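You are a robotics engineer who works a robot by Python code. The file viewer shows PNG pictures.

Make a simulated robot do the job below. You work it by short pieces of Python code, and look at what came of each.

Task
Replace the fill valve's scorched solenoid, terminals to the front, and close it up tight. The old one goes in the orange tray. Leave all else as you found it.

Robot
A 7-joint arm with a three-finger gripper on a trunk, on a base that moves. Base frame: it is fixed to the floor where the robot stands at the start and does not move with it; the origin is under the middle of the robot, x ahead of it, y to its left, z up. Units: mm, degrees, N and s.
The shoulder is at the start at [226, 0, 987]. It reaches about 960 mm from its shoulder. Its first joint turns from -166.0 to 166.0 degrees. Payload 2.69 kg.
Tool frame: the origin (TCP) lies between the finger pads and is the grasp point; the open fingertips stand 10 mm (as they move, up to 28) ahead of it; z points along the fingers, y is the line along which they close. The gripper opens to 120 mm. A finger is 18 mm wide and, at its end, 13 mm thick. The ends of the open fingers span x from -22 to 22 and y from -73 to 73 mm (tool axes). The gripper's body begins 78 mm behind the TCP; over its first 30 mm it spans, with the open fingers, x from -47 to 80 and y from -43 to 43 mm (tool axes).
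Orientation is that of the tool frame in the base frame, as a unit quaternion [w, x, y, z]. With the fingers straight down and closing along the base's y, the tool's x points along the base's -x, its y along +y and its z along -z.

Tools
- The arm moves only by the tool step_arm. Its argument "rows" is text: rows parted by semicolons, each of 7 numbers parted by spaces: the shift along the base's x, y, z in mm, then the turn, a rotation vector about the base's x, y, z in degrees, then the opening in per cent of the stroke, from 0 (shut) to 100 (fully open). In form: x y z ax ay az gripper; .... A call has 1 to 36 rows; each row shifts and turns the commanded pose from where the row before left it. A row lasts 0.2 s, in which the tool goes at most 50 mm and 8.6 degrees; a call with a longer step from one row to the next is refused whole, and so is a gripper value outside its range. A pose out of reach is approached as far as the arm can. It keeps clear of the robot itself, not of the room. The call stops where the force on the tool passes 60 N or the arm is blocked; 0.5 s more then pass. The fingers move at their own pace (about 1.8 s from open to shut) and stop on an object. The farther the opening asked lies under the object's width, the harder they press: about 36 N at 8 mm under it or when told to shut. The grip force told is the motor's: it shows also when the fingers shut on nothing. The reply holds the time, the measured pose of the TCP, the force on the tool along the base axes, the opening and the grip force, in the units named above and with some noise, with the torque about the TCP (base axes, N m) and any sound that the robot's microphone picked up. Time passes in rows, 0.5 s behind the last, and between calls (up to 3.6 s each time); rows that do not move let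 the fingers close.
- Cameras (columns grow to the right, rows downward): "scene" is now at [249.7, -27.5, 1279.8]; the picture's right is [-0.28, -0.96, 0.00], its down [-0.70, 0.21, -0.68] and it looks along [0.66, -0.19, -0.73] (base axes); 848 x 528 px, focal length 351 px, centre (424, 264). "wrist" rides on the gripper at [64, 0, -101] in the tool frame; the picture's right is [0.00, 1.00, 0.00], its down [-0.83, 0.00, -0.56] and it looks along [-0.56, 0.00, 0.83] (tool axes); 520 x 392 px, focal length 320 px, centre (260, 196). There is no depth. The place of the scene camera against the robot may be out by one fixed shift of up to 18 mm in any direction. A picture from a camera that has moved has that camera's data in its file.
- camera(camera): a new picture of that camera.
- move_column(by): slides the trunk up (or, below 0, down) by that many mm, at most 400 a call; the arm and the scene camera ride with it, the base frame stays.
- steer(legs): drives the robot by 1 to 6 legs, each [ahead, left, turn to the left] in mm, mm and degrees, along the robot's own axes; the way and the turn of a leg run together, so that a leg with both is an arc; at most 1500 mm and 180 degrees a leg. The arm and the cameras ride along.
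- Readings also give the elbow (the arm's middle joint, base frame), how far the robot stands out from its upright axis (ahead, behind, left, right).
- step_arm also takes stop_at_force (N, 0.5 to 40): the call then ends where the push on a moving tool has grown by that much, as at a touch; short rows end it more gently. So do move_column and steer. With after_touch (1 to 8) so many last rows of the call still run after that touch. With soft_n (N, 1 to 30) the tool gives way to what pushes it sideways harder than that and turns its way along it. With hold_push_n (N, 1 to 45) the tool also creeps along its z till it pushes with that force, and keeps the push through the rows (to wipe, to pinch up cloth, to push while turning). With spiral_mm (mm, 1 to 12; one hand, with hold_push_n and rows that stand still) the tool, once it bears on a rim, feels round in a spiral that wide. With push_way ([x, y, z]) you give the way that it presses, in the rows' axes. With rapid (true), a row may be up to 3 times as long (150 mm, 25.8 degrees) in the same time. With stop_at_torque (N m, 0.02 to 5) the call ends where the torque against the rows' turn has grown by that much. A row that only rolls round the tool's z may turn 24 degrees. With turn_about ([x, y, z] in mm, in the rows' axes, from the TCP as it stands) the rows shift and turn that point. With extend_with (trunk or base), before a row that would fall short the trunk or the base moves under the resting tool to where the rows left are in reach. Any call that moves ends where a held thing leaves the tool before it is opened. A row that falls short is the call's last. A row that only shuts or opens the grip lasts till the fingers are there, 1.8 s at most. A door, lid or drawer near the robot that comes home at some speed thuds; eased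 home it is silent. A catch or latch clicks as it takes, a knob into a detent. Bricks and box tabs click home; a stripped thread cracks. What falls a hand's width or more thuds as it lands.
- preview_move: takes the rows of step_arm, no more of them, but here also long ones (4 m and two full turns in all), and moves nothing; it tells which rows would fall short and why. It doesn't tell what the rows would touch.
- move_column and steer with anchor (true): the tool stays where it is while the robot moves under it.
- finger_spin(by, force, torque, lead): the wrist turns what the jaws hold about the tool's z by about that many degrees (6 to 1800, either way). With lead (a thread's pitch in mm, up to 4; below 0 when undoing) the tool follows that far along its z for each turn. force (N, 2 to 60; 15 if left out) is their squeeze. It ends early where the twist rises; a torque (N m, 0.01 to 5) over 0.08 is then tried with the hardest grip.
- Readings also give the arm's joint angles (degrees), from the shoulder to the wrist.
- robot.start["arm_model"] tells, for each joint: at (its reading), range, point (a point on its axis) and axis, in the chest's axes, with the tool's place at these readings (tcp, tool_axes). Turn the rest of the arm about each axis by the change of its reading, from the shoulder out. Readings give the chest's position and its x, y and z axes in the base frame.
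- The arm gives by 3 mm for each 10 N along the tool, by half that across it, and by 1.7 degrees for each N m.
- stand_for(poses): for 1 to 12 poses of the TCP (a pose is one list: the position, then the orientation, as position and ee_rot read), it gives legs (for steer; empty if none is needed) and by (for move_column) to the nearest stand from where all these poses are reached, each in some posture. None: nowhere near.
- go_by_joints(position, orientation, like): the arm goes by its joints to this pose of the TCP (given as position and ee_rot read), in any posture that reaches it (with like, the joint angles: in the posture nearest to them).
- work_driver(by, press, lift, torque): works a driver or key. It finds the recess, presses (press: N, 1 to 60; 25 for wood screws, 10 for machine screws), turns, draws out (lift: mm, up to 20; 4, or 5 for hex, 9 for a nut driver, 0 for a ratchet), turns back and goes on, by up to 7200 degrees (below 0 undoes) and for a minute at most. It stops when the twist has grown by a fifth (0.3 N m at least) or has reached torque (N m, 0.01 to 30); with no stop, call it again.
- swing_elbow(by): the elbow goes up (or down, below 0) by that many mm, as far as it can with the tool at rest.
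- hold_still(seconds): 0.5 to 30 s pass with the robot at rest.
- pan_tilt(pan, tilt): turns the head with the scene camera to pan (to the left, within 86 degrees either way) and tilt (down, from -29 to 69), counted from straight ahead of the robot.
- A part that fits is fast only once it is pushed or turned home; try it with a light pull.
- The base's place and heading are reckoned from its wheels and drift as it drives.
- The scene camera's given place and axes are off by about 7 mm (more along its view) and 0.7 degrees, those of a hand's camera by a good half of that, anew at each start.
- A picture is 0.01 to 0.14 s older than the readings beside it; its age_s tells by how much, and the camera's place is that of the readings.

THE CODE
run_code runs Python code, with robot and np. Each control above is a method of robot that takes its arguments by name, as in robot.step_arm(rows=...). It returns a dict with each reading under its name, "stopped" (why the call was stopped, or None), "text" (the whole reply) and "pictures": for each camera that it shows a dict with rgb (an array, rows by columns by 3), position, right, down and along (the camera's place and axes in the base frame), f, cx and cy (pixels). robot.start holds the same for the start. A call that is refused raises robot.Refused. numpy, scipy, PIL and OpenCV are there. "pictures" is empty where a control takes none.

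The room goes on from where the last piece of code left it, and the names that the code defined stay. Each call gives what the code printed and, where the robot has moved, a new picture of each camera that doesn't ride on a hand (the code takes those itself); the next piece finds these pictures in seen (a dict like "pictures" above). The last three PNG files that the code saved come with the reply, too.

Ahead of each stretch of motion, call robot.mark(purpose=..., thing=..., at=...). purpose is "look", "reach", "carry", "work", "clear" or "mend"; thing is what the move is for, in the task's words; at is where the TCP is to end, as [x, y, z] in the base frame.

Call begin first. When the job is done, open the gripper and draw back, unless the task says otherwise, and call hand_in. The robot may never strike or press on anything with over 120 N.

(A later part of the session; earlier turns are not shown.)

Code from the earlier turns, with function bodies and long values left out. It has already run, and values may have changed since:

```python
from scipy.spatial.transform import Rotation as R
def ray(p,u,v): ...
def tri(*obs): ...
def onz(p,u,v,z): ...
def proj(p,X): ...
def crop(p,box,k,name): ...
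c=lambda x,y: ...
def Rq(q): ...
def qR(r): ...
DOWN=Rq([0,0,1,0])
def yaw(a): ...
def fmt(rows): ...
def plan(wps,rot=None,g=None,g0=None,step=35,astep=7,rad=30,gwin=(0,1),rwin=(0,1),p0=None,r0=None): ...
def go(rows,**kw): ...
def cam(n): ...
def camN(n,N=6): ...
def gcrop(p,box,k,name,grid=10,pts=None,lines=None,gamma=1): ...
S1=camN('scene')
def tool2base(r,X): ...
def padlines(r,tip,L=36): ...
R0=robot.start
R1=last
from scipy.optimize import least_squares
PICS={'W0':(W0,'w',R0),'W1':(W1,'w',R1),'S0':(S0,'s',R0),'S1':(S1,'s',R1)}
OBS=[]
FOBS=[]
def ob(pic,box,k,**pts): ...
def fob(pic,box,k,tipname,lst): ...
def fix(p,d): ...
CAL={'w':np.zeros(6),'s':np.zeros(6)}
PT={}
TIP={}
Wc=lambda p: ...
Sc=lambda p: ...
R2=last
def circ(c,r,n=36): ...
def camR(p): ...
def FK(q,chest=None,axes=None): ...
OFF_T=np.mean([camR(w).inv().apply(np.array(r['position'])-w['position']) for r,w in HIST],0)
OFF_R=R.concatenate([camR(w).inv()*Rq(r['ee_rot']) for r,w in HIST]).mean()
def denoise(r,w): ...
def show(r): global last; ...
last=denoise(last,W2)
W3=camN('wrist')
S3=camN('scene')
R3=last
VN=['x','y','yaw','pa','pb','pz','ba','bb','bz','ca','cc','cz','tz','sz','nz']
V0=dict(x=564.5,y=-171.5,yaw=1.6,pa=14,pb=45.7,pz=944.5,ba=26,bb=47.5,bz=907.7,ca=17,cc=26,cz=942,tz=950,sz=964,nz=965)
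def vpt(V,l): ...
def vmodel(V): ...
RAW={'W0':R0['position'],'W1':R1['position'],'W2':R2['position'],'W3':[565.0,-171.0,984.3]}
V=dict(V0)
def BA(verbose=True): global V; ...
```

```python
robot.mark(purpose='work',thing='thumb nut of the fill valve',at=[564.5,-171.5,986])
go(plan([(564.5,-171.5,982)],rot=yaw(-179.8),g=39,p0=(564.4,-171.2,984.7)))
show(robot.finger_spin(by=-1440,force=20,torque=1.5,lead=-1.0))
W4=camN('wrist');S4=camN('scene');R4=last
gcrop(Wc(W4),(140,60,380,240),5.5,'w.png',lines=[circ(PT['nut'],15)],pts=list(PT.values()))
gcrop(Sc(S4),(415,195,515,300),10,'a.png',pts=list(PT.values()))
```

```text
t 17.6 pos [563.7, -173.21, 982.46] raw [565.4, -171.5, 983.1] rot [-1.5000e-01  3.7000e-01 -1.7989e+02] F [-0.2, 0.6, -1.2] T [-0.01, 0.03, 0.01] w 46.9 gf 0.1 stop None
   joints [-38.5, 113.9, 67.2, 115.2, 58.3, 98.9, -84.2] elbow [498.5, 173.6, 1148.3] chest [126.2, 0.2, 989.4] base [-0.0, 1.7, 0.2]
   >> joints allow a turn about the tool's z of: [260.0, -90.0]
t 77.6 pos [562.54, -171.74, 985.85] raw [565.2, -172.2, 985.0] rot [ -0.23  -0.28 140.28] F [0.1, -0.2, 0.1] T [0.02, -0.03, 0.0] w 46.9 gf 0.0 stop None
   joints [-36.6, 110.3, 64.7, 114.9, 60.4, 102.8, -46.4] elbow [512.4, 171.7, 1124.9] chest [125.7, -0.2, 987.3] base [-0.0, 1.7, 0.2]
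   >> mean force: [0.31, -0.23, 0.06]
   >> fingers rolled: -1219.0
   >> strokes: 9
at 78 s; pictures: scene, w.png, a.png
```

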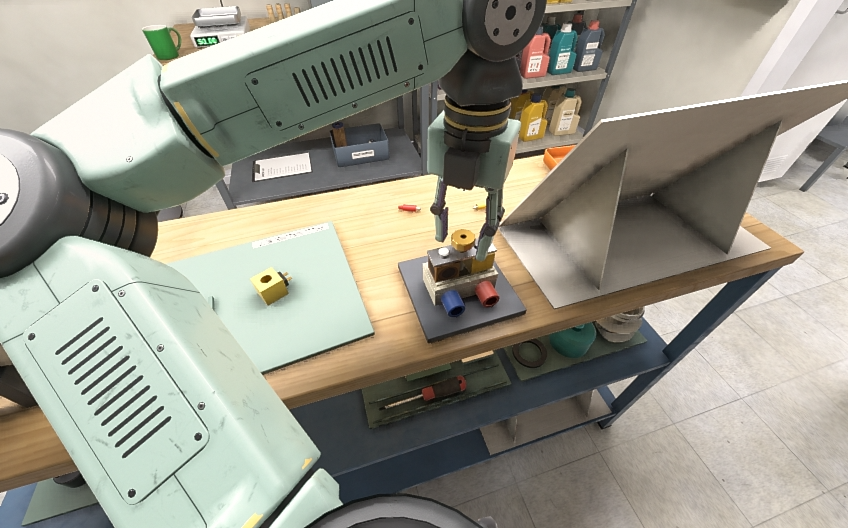

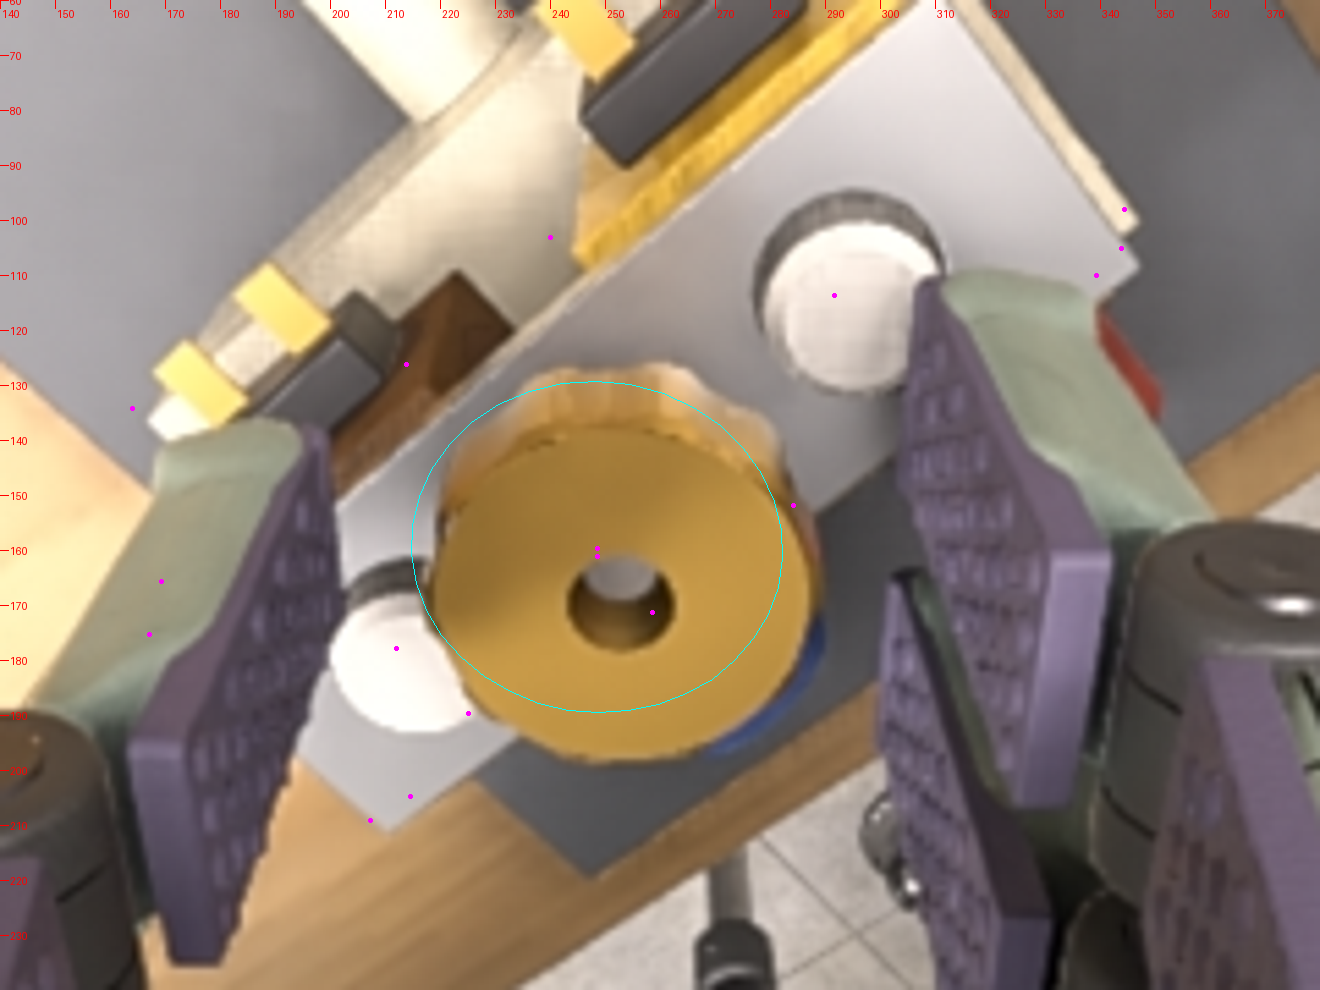

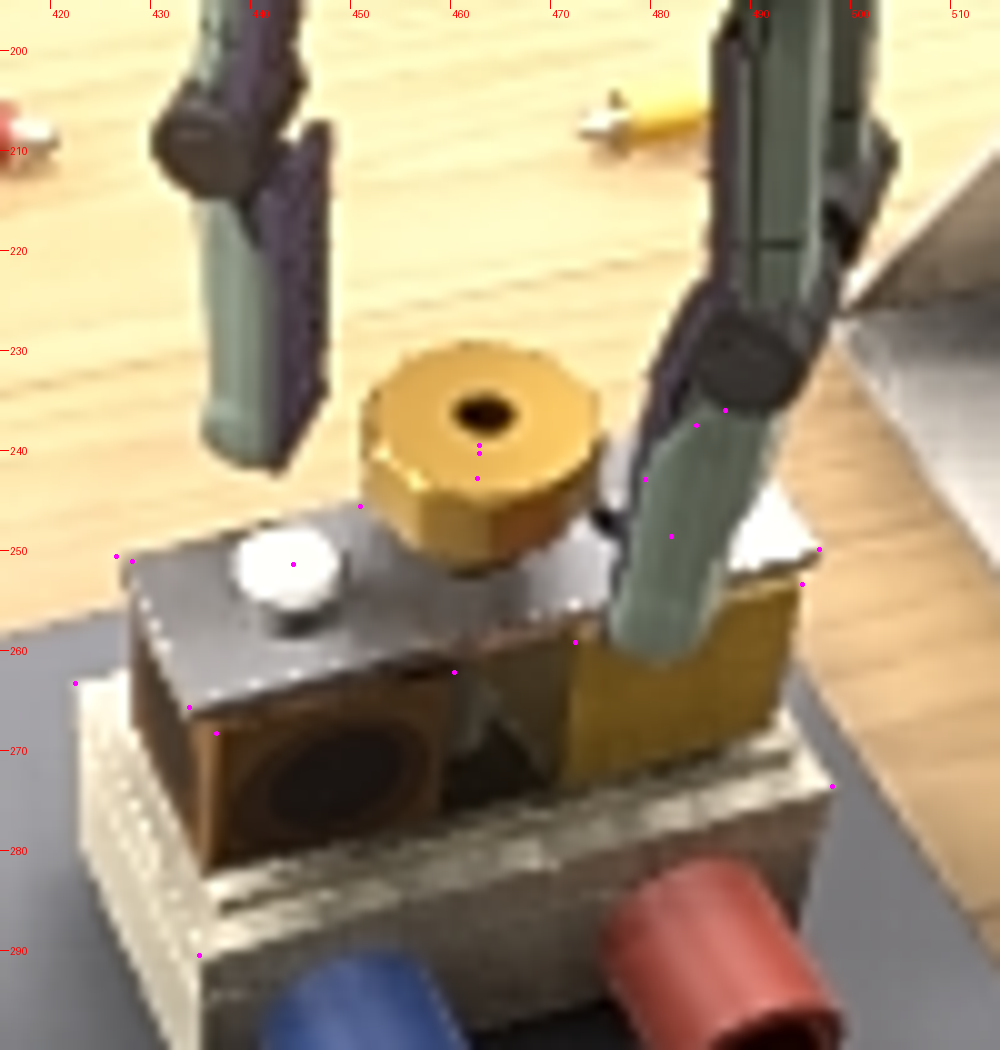

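```python
np.set_printoptions(suppress=True)
robot.mark(purpose='work',thing='thumb nut of the fill valve',at=[564.5,-171.5,990])
show(robot.finger_spin(by=-1200,force=20,torque=1.5,lead=-1.1))
W5=camN('wrist');S5=camN('scene');R5=last
gcrop(Wc(W5),(140,60,380,240),5.5,'w.png',pts=list(PT.values()))
gcrop(Sc(S5),(415,195,515,300),10,'a.png',pts=list(PT.values()))
```

```text
t 83.7 pos [563.79, -174.03, 991.86] raw [565.0, -171.3, 991.1] rot [   0.25    0.34 -109.73] F [-0.2, -0.1, 0.1] T [-0.01, 0.01, -0.01] w 30.8 gf 35.8 stop it has come off its thread and is still held
   joints [-40.7, 119.4, 68.6, 114.3, 54.4, 95.4, -151.2] elbow [480.5, 175.7, 1174.4] chest [125.7, -0.7, 986.7] base [-0.0, 1.7, 0.2]
   >> fingers rolled: -110.0
   >> strokes: 2
at 84 s; pictures: scene, w.png, a.png
```

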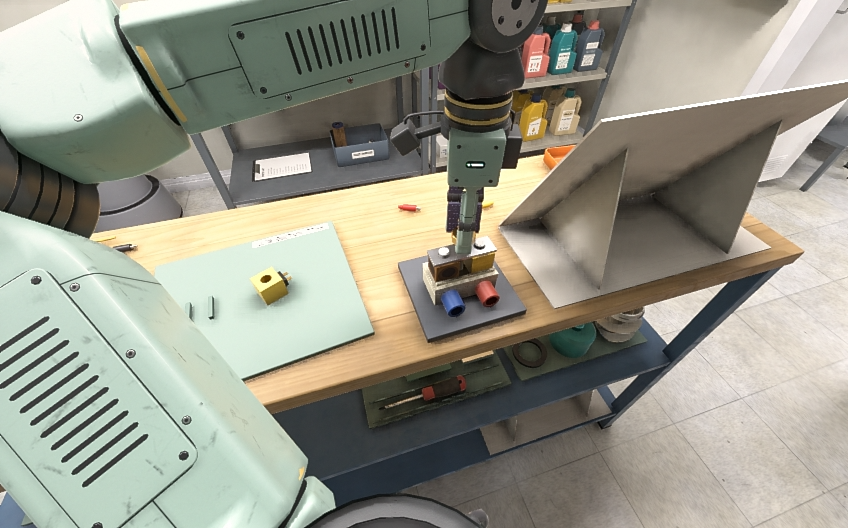

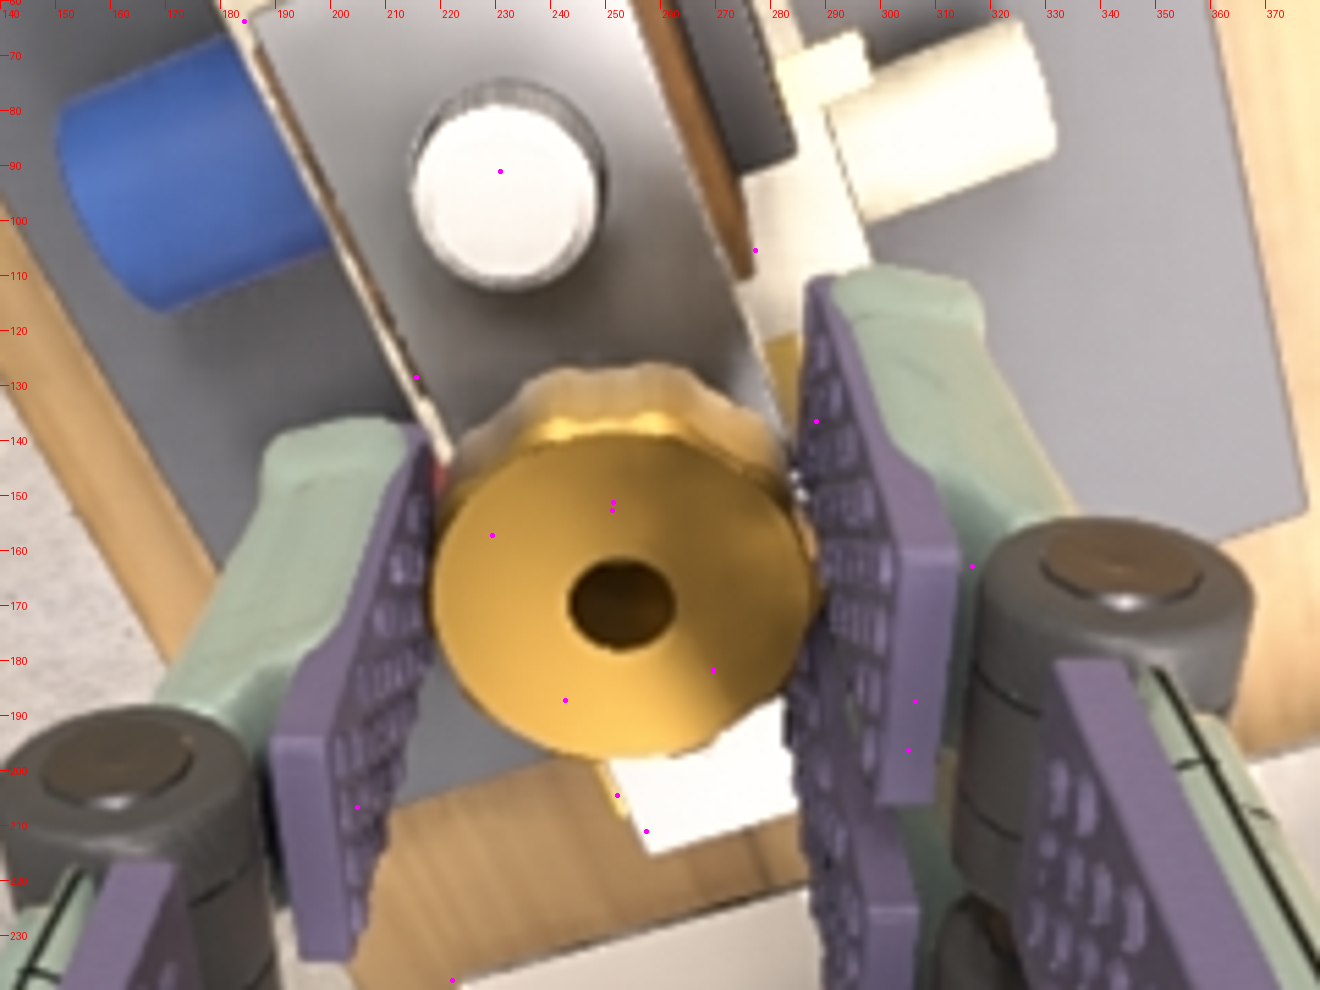

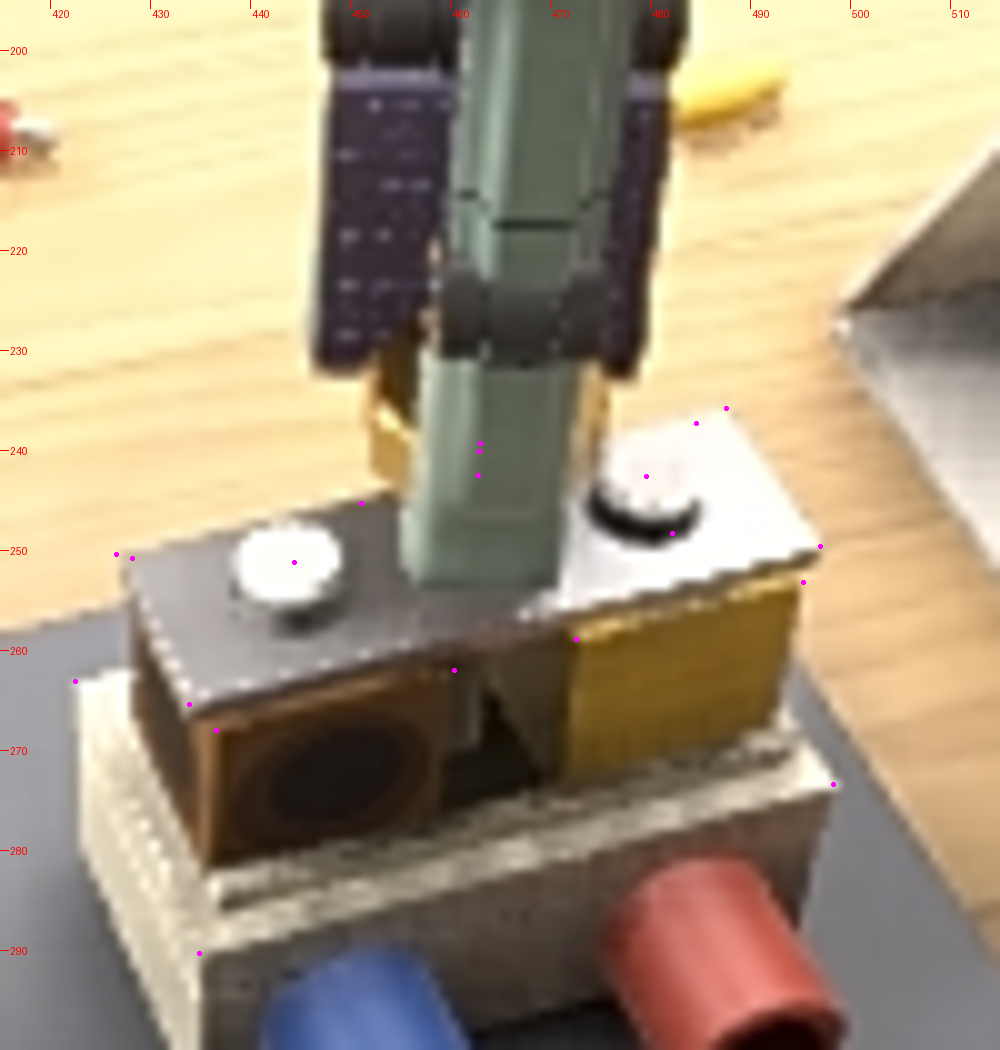

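```python
print(last['trunk travel left (down, up)'])
s5=Sc(S5)
gcrop(s5,(170,210,390,350),6,'a.png')
gcrop(s5,(175,285,225,335),18,'b.png',grid=5)
print('mat NR',onz(s5,374.5,332,864.5),'FR',onz(s5,331,222,864.5))
s1=Sc(S1)
cs=[onz(s1,235+x/14,250+y/14,897.5) for x,y in[(210,412),(512,237),(678,424),(362,600)]]
print(cs,np.mean(cs,0),[np.linalg.norm(cs[i]-cs[i-1]).round(1) for i in range(4)])
d=cs[1]-cs[0]+cs[2]-cs[3];print('terminal dir',np.degrees(np.arctan2(d[1],d[0])))
```

```text
[-564.0, 49.0]
mat NR [524.2 -34.  864.5] FR [776.8  -4.4 864.5]
[array([642.9, 121.1, 897.5]), array([659.3,  91.1, 897.5]), array([627.1,  75. , 897.5]), array([612.5, 105.8, 897.5])] [635.45  98.25 897.5 ] [np.float64(34.0), np.float64(34.2), np.float64(36.0), np.float64(34.1)]
terminal dir -62.98440152113779
at 84 s; pictures: a.png, b.png
```

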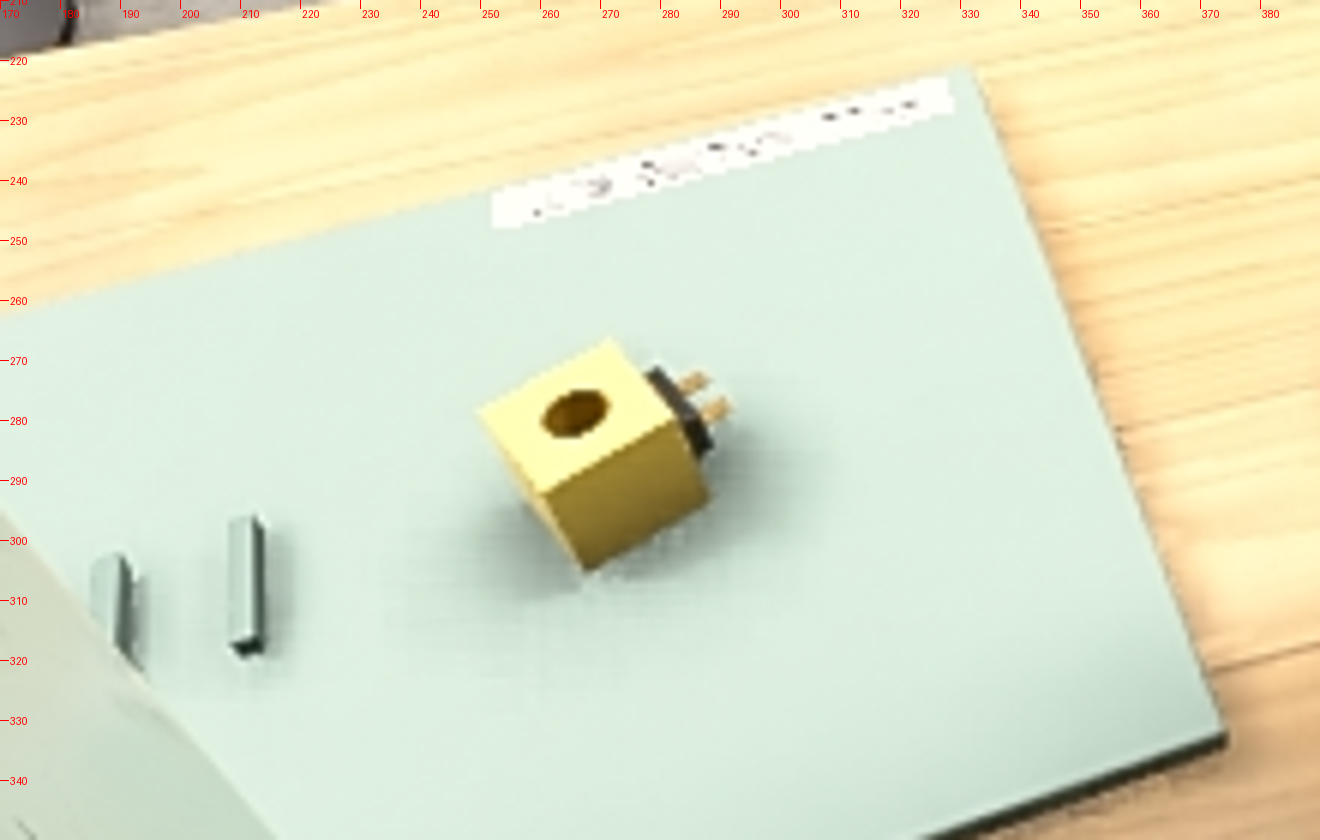

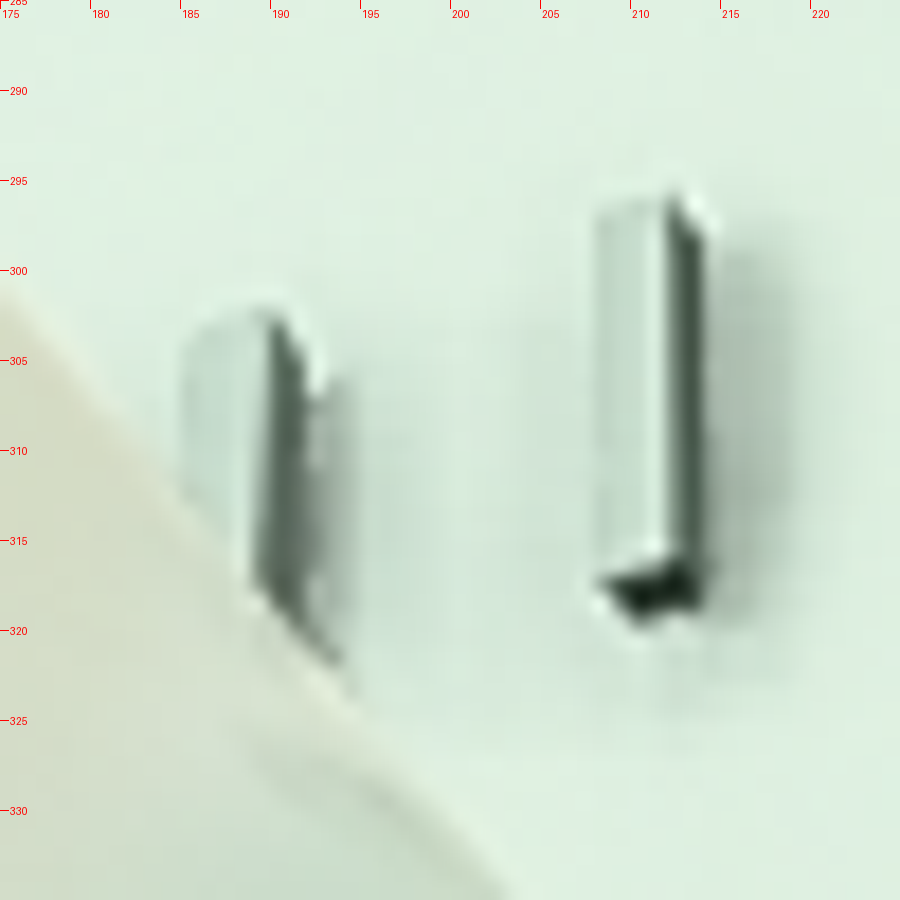

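```python
WC_T=OFF_R.inv().apply(CAL['w'][:3]-OFF_T);WC_R=OFF_R.inv()*R.from_rotvec(CAL['w'][3:],degrees=True)
print(WC_T)
CHEST=np.array([125.8,0,987.5]);CHR=R.identity()
def estimate(r,w):
    global CHEST
    ch=CHEST+[0,0,49-r['trunk travel left (down, up)'][1]]
    P,Rt=FK(r['joint angles'],ch,CHR)
    o=dict(r);o['raw']=r['position'];o['fk']=P[-1].round(1)
    o['position']=[float(v) for v in((2*P[-1]+np.array(r['position']))/3).round(2)]
    o['ee_rot']=qR(R.concatenate([Rt,Rq(r['ee_rot']),camR(w)*OFF_R]).mean())
    return o
def yawtilt(q):
    M=(Rq(q)*DOWN.inv()).as_matrix()
    return np.degrees([np.arctan2(M[1,0]-M[0,1],M[0,0]+M[1,1]),-M[1,2],M[0,2]]).round(2)
def show(r):
    global last
    last=estimate(r,cam('wrist'))
    print('t',r['time_s'],'pos',last['position'],'raw',r['position'],'fk',last['fk'],'yaw,rx,ry',yawtilt(last['ee_rot']),'F',r['wrist_force'],'T',r['ft_torque'],'w',r['width'],'gf',r['grasp_force'],'stop',r['stopped'])
    print('   joints',r['joint angles'],'elbow',r['elbow'],'chest',r['chest position'],r['trunk travel left (down, up)'],'base',r['robot x, y, heading'])
    known=tuple(k for k in robot.start)+('joints allow',)
    for l in r['text'].split('\n'):
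        if not l.startswith(known): print('   >>',l)
    return last
def wcam(p,r,dp=(0,0,0)):
    o=dict(p);Rt=Rq(r['ee_rot']);o['position']=np.array(r['position'])+dp+Rt.apply(WC_T)
    o['right'],o['down'],o['along']=(Rt*WC_R).as_matrix().T;o['r']=r;return o
def wpic(): return wcam(camN('wrist'),last)
def spic(): return Sc(camN('scene'))
robot.mark(purpose='carry',thing='thumb nut of the fill valve',at=[565,0,900])
p0=np.array([564.5,-171.5,991])
rows=plan([p0+[0,0,40],(565,0,1020),(565,0,910)],rot=yaw(182),g=0,p0=p0,rad=50,rwin=(.1,.9),step=30)
print(len(rows));go(rows)
W6=wpic();S6=spic()
crop(W6,(0,0,520,392),2.5,'w.png')
```

```text
[  68.01766359    2.49234291 -106.10413609]
15
t 87.1 pos [564.61, 0.91, 911.43] raw [564.2, 1.1, 911.4] fk [564.8   0.8 911.4] yaw,rx,ry [-177.62    0.31    0.  ] F [0.6, -0.6, -1.5] T [0.03, 0.0, -0.02] w 30.8 gf 36.1 stop None
   joints [-67.9, 104.0, 68.5, 128.8, 65.6, 97.5, -67.5] elbow [388.3, 310.2, 1083.4] chest [125.7, -0.8, 986.7] [-564.0, 49.0] base [-0.0, 1.7, 0.2]
at 87 s; pictures: scene, w.png
```

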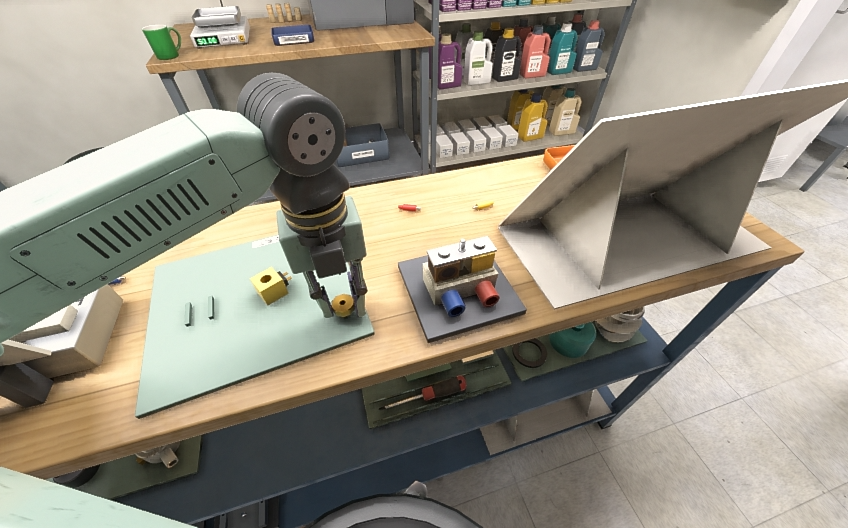

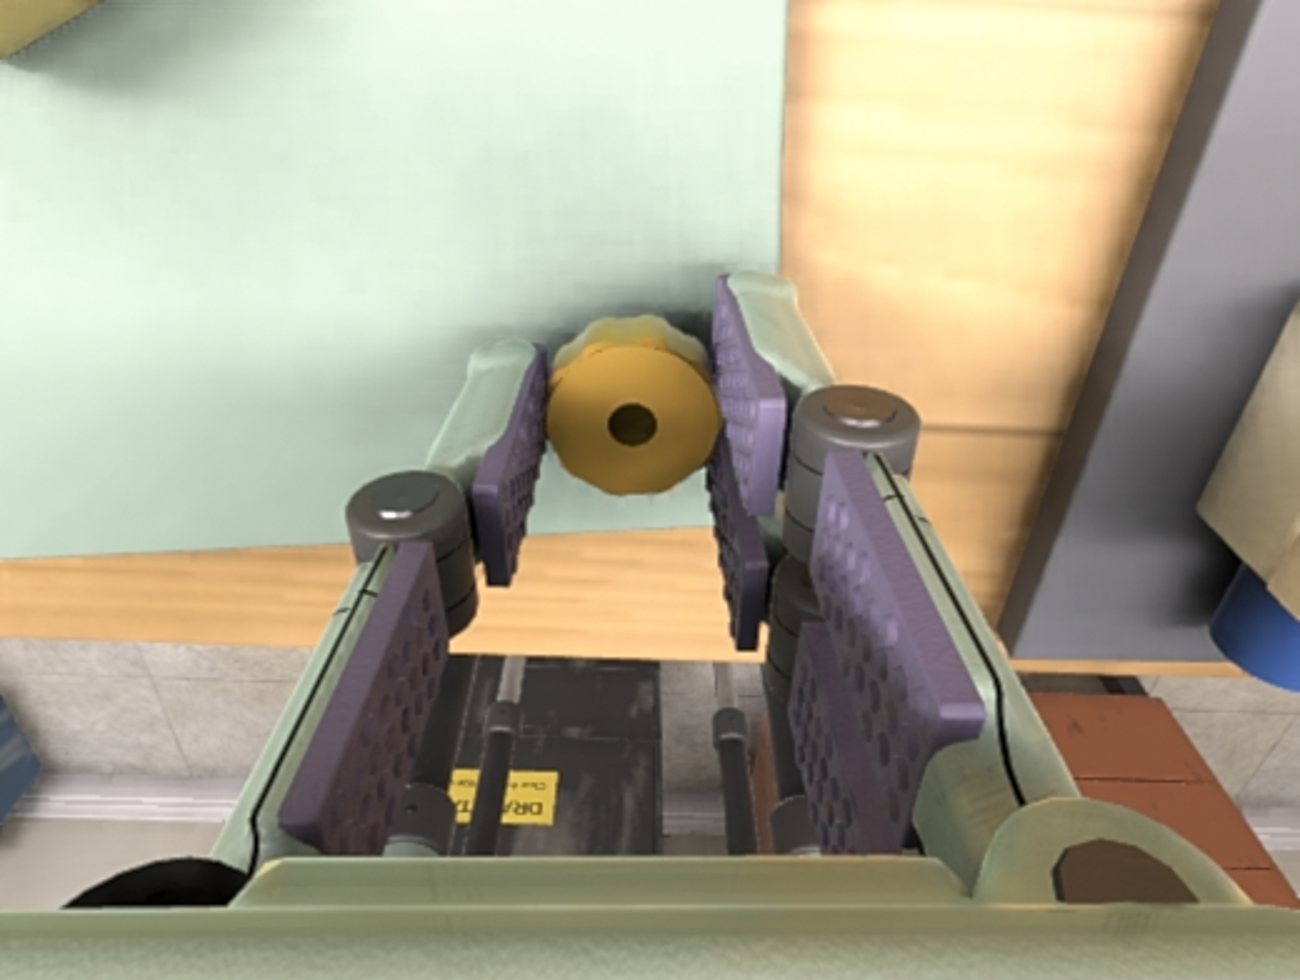

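```python
go([[0,0,-3,0,0,0,0]]*2+[[0,0,-1.5,0,0,0,0]]*10,stop_at_force=4)
S7=spic()
gcrop(S7,(415,225,515,300),12,'a.png',pts=list(PT.values()))
gcrop(S7,(305,265,385,335),12,'b.png')
```

```text
t 88.6 pos [564.71, 1.5, 903.65] raw [564.1, 2.0, 902.8] fk [565.    1.3 904.1] yaw,rx,ry [-178.07    0.2    -0.02] F [1.3, 0.5, -0.2] T [-0.04, -0.02, 0.02] w 30.8 gf 36.0 stop stopped in row 5: the force on the tool changed by as much as was asked; the commanded pose now lies on the row's line, as far along as the tool got
   joints [-68.0, 103.4, 69.4, 129.3, 66.5, 97.0, -67.2] elbow [384.9, 306.7, 1082.0] chest [125.7, -0.7, 986.7] [-564.0, 49.0] base [-0.0, 1.7, 0.2]
at 89 s; pictures: scene, a.png, b.png
```

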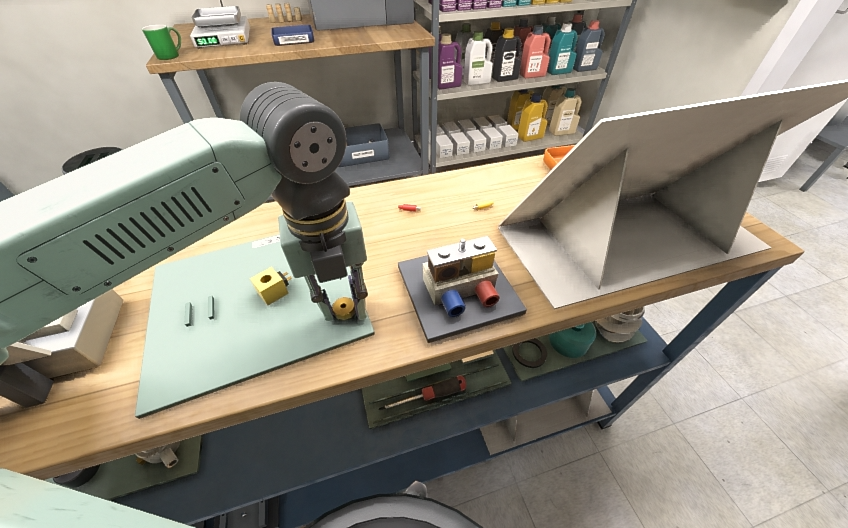

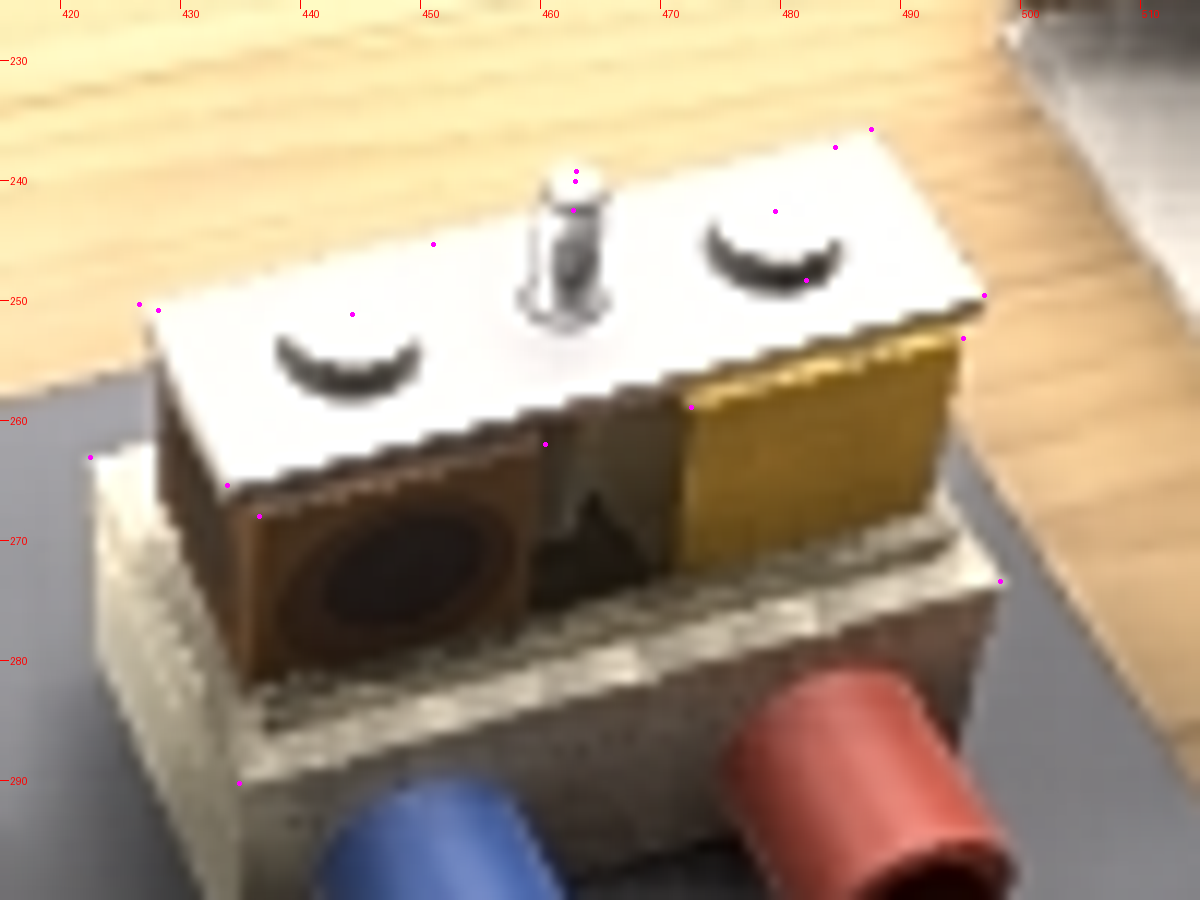

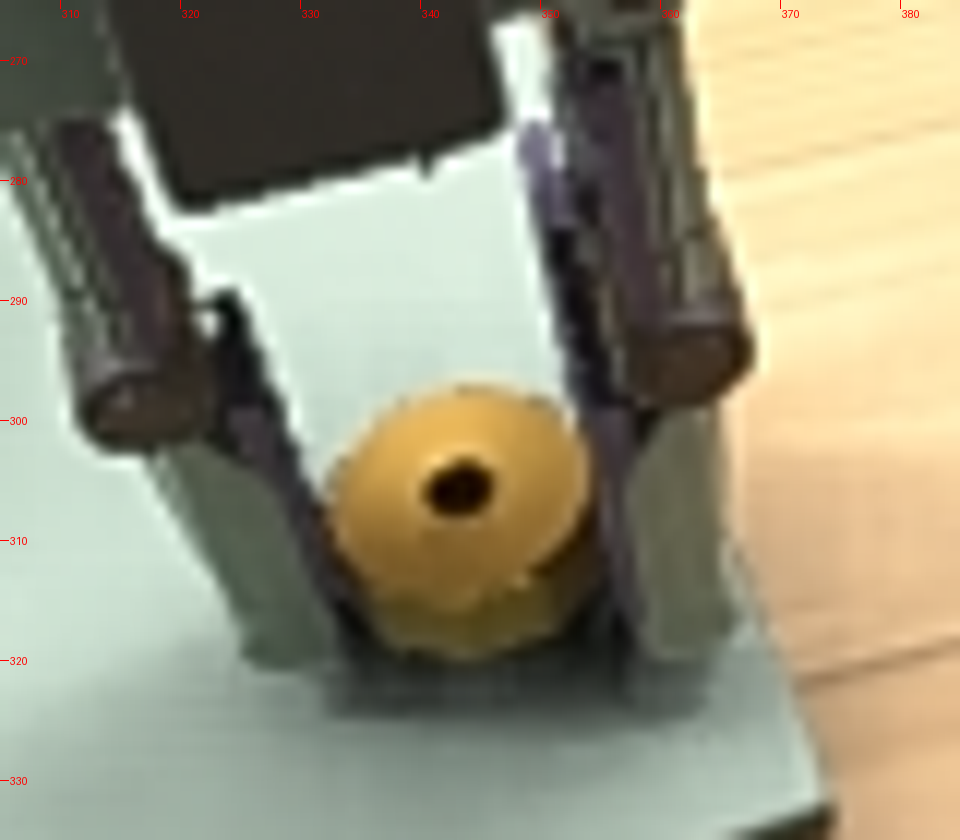

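```python
NUTPOS=np.array(last['position'])
robot.mark(purpose='clear',thing='thumb nut of the fill valve',at=list(NUTPOS))
go([[0,0,-.4,0,0,0,0],[0,0,0,0,0,0,38]])
W7=wpic()
robot.mark(purpose='reach',thing='retaining plate of the fill valve',at=[564.5,-171.5,959])
go(plan([NUTPOS+[0,0,112],(564.5,-171.5,1020),(564.5,-171.5,972)],rot=yaw(181.7),g0=38,g=86,gwin=(.1,.8),rad=45,step=32))
W8=wpic();S8=spic()
gcrop(W8,(90,50,420,260),4.5,'w.png',pts=list(PT.values()))
gcrop(W7,(140,60,380,240),4,'b.png')
gcrop(S8,(395,205,535,310),8,'a.png')
```

```text
t 89.4 pos [565.58, -0.28, 903.44] raw [565.5, -0.0, 902.3] fk [565.6  -0.4 904. ] yaw,rx,ry [-178.1     0.18    0.02] F [-0.3, 0.4, 0.0] T [-0.02, -0.04, 0.02] w 45.6 gf 0.1 stop None
   joints [-67.7, 103.5, 69.5, 129.2, 66.5, 96.9, -67.3] elbow [390.1, 308.3, 1082.3] chest [125.7, -0.7, 986.7] [-564.0, 49.0] base [-0.0, 1.7, 0.2]
t 92.3 pos [563.71, -171.2, 971.76] raw [563.5, -171.6, 971.7] fk [ 563.8 -171.   971.8] yaw,rx,ry [-178.06   -0.16    0.02] F [0.7, 0.1, -0.2] T [0.0, -0.02, 0.0] w 102.8 gf 0.1 stop None
   joints [-38.9, 113.1, 67.8, 116.7, 59.2, 97.6, -86.5] elbow [501.8, 178.8, 1139.7] chest [125.7, -0.7, 986.6] [-564.0, 49.0] base [-0.0, 1.7, 0.2]
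at 92 s; pictures: scene, w.png, b.png, a.png
```

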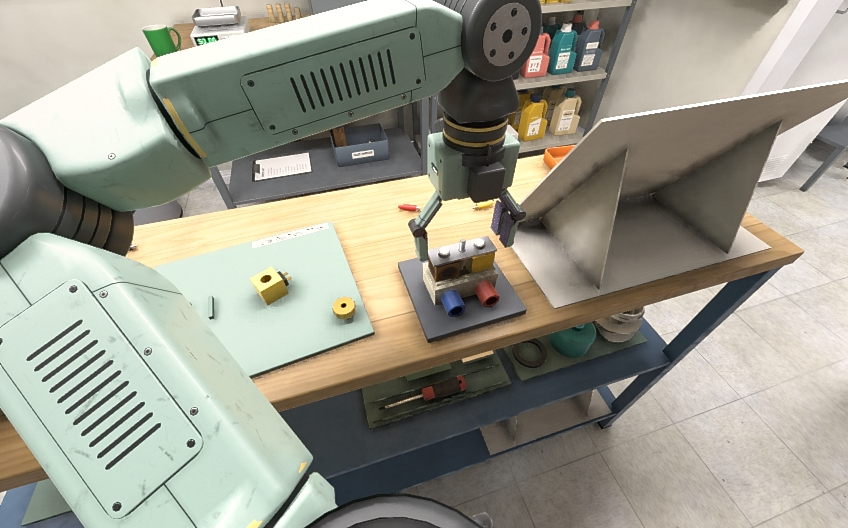

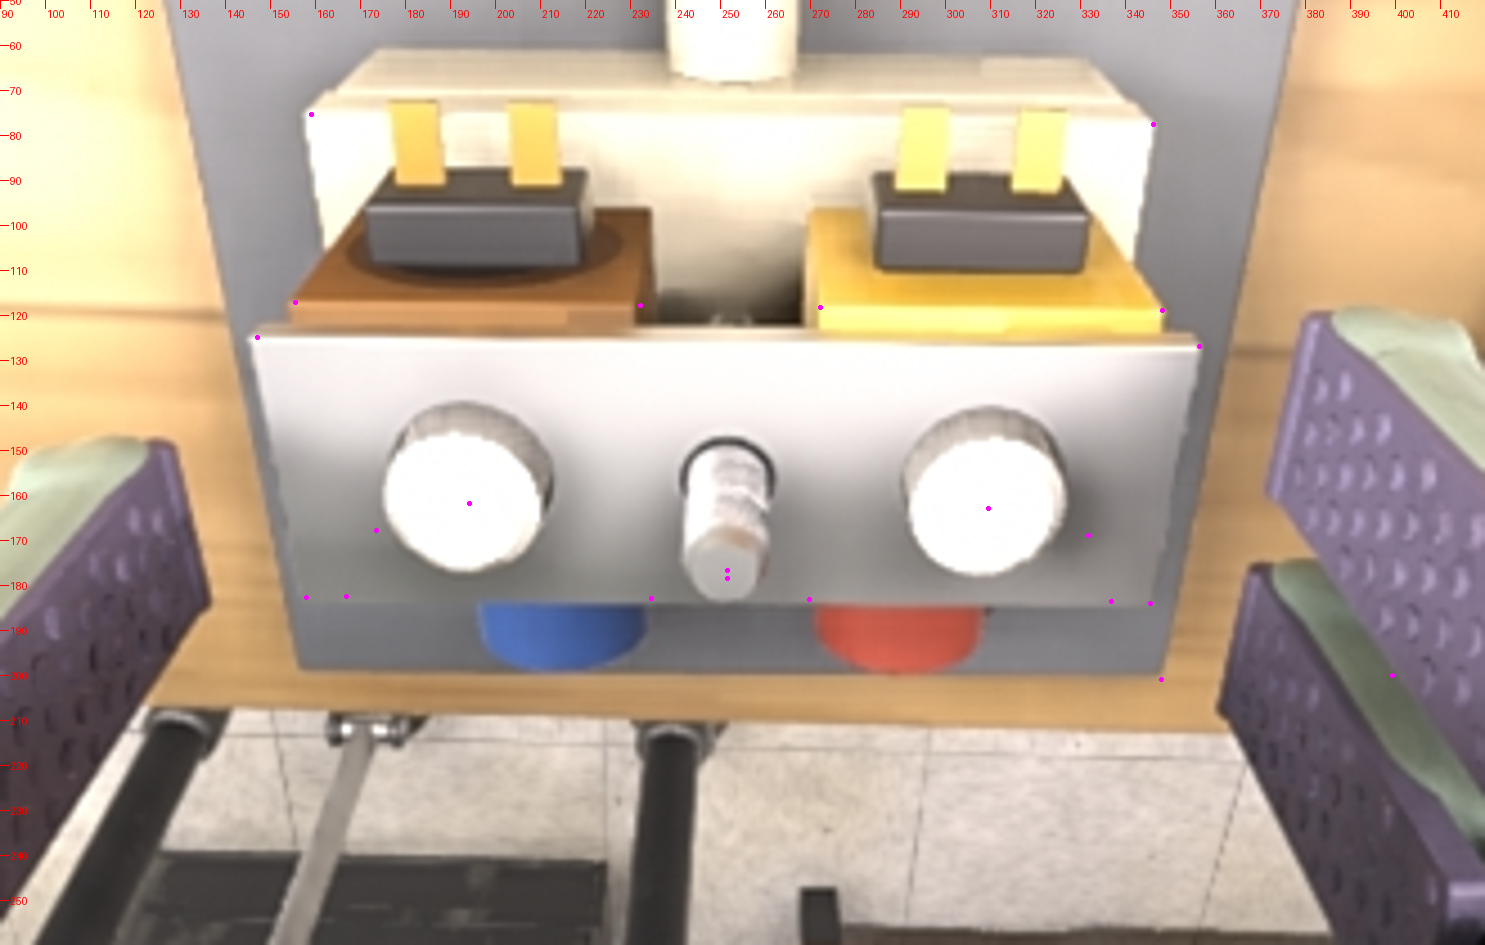

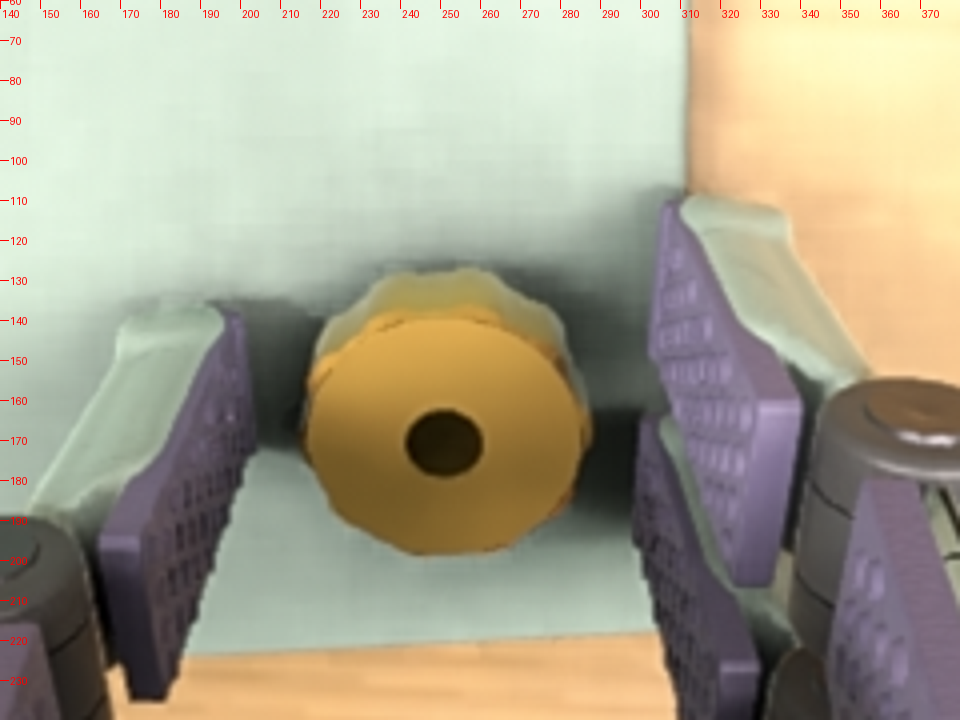

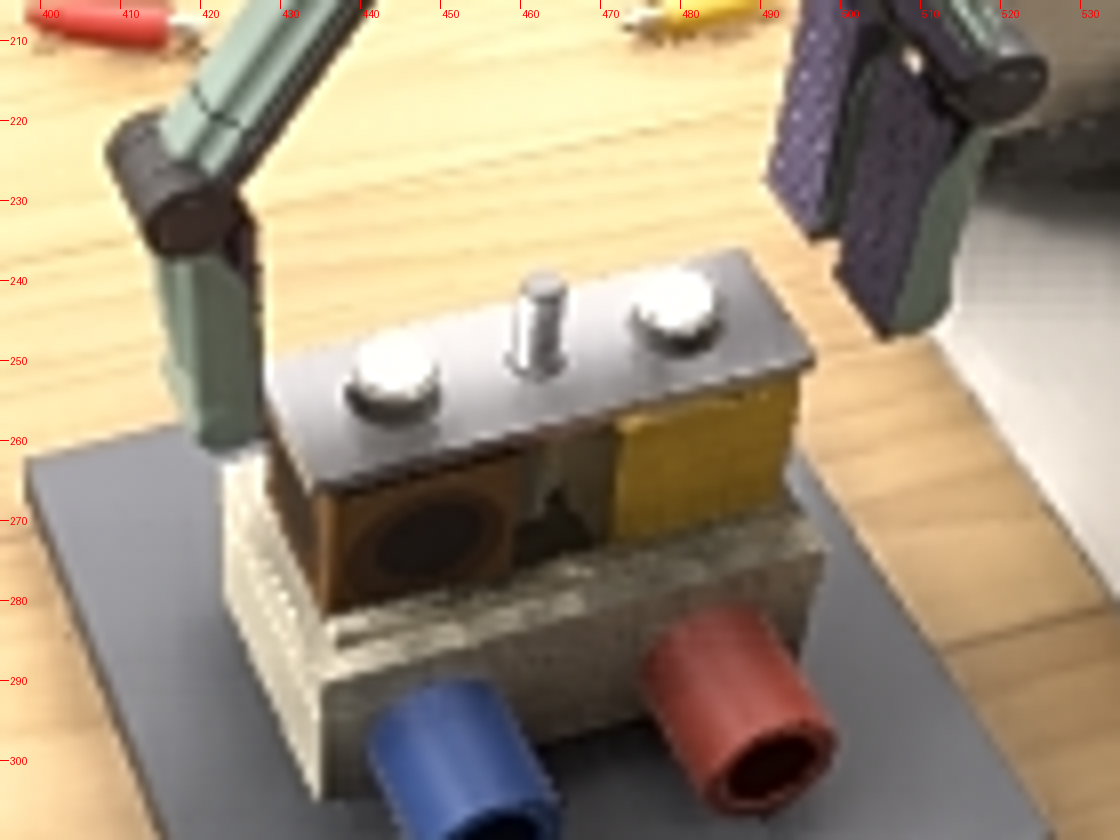

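```python
def intool(p,u,v,axis,val):
    d=WC_R.apply([(u-260)/p['f'],(v-196)/p['f'],1]);return (WC_T+d*(val-WC_T[axis])/d[axis]).round(2)
print('tips',intool(W8,90+176/4.5,50+443/4.5,1,-51.7),intool(W8,90+1303/4.5,50+314/4.5,1,51.7))
go(plan([(564.5,-171.3,959.5)],rot=yaw(181.7),g=86,step=7)+[[0,0,0,0,0,0,66]])
W9=wpic();S9=spic()
gcrop(W9,(90,50,420,260),4.5,'w.png',pts=list(PT.values()))
gcrop(S9,(395,205,535,310),8,'a.png')
s=S7
gcrop(s,(175,285,225,335),18,'b.png',grid=5)
```

```text
tips [  8.7  -51.7   17.89] [21.97 51.7  17.89]
t 94.2 pos [564.72, -170.51, 960.49] raw [564.4, -170.5, 960.1] fk [ 564.9 -170.5  960.7] yaw,rx,ry [-178.04    0.08   -0.2 ] F [0.3, -2.5, 0.1] T [-0.03, -0.02, -0.02] w 91.7 gf 35.9 stop None
   joints [-39.0, 112.6, 69.0, 117.7, 60.3, 96.6, -86.6] elbow [499.2, 182.2, 1136.9] chest [125.7, -0.8, 986.6] [-564.0, 49.0] base [-0.0, 1.7, 0.2]
at 94 s; pictures: scene, w.png, a.png, b.png
```

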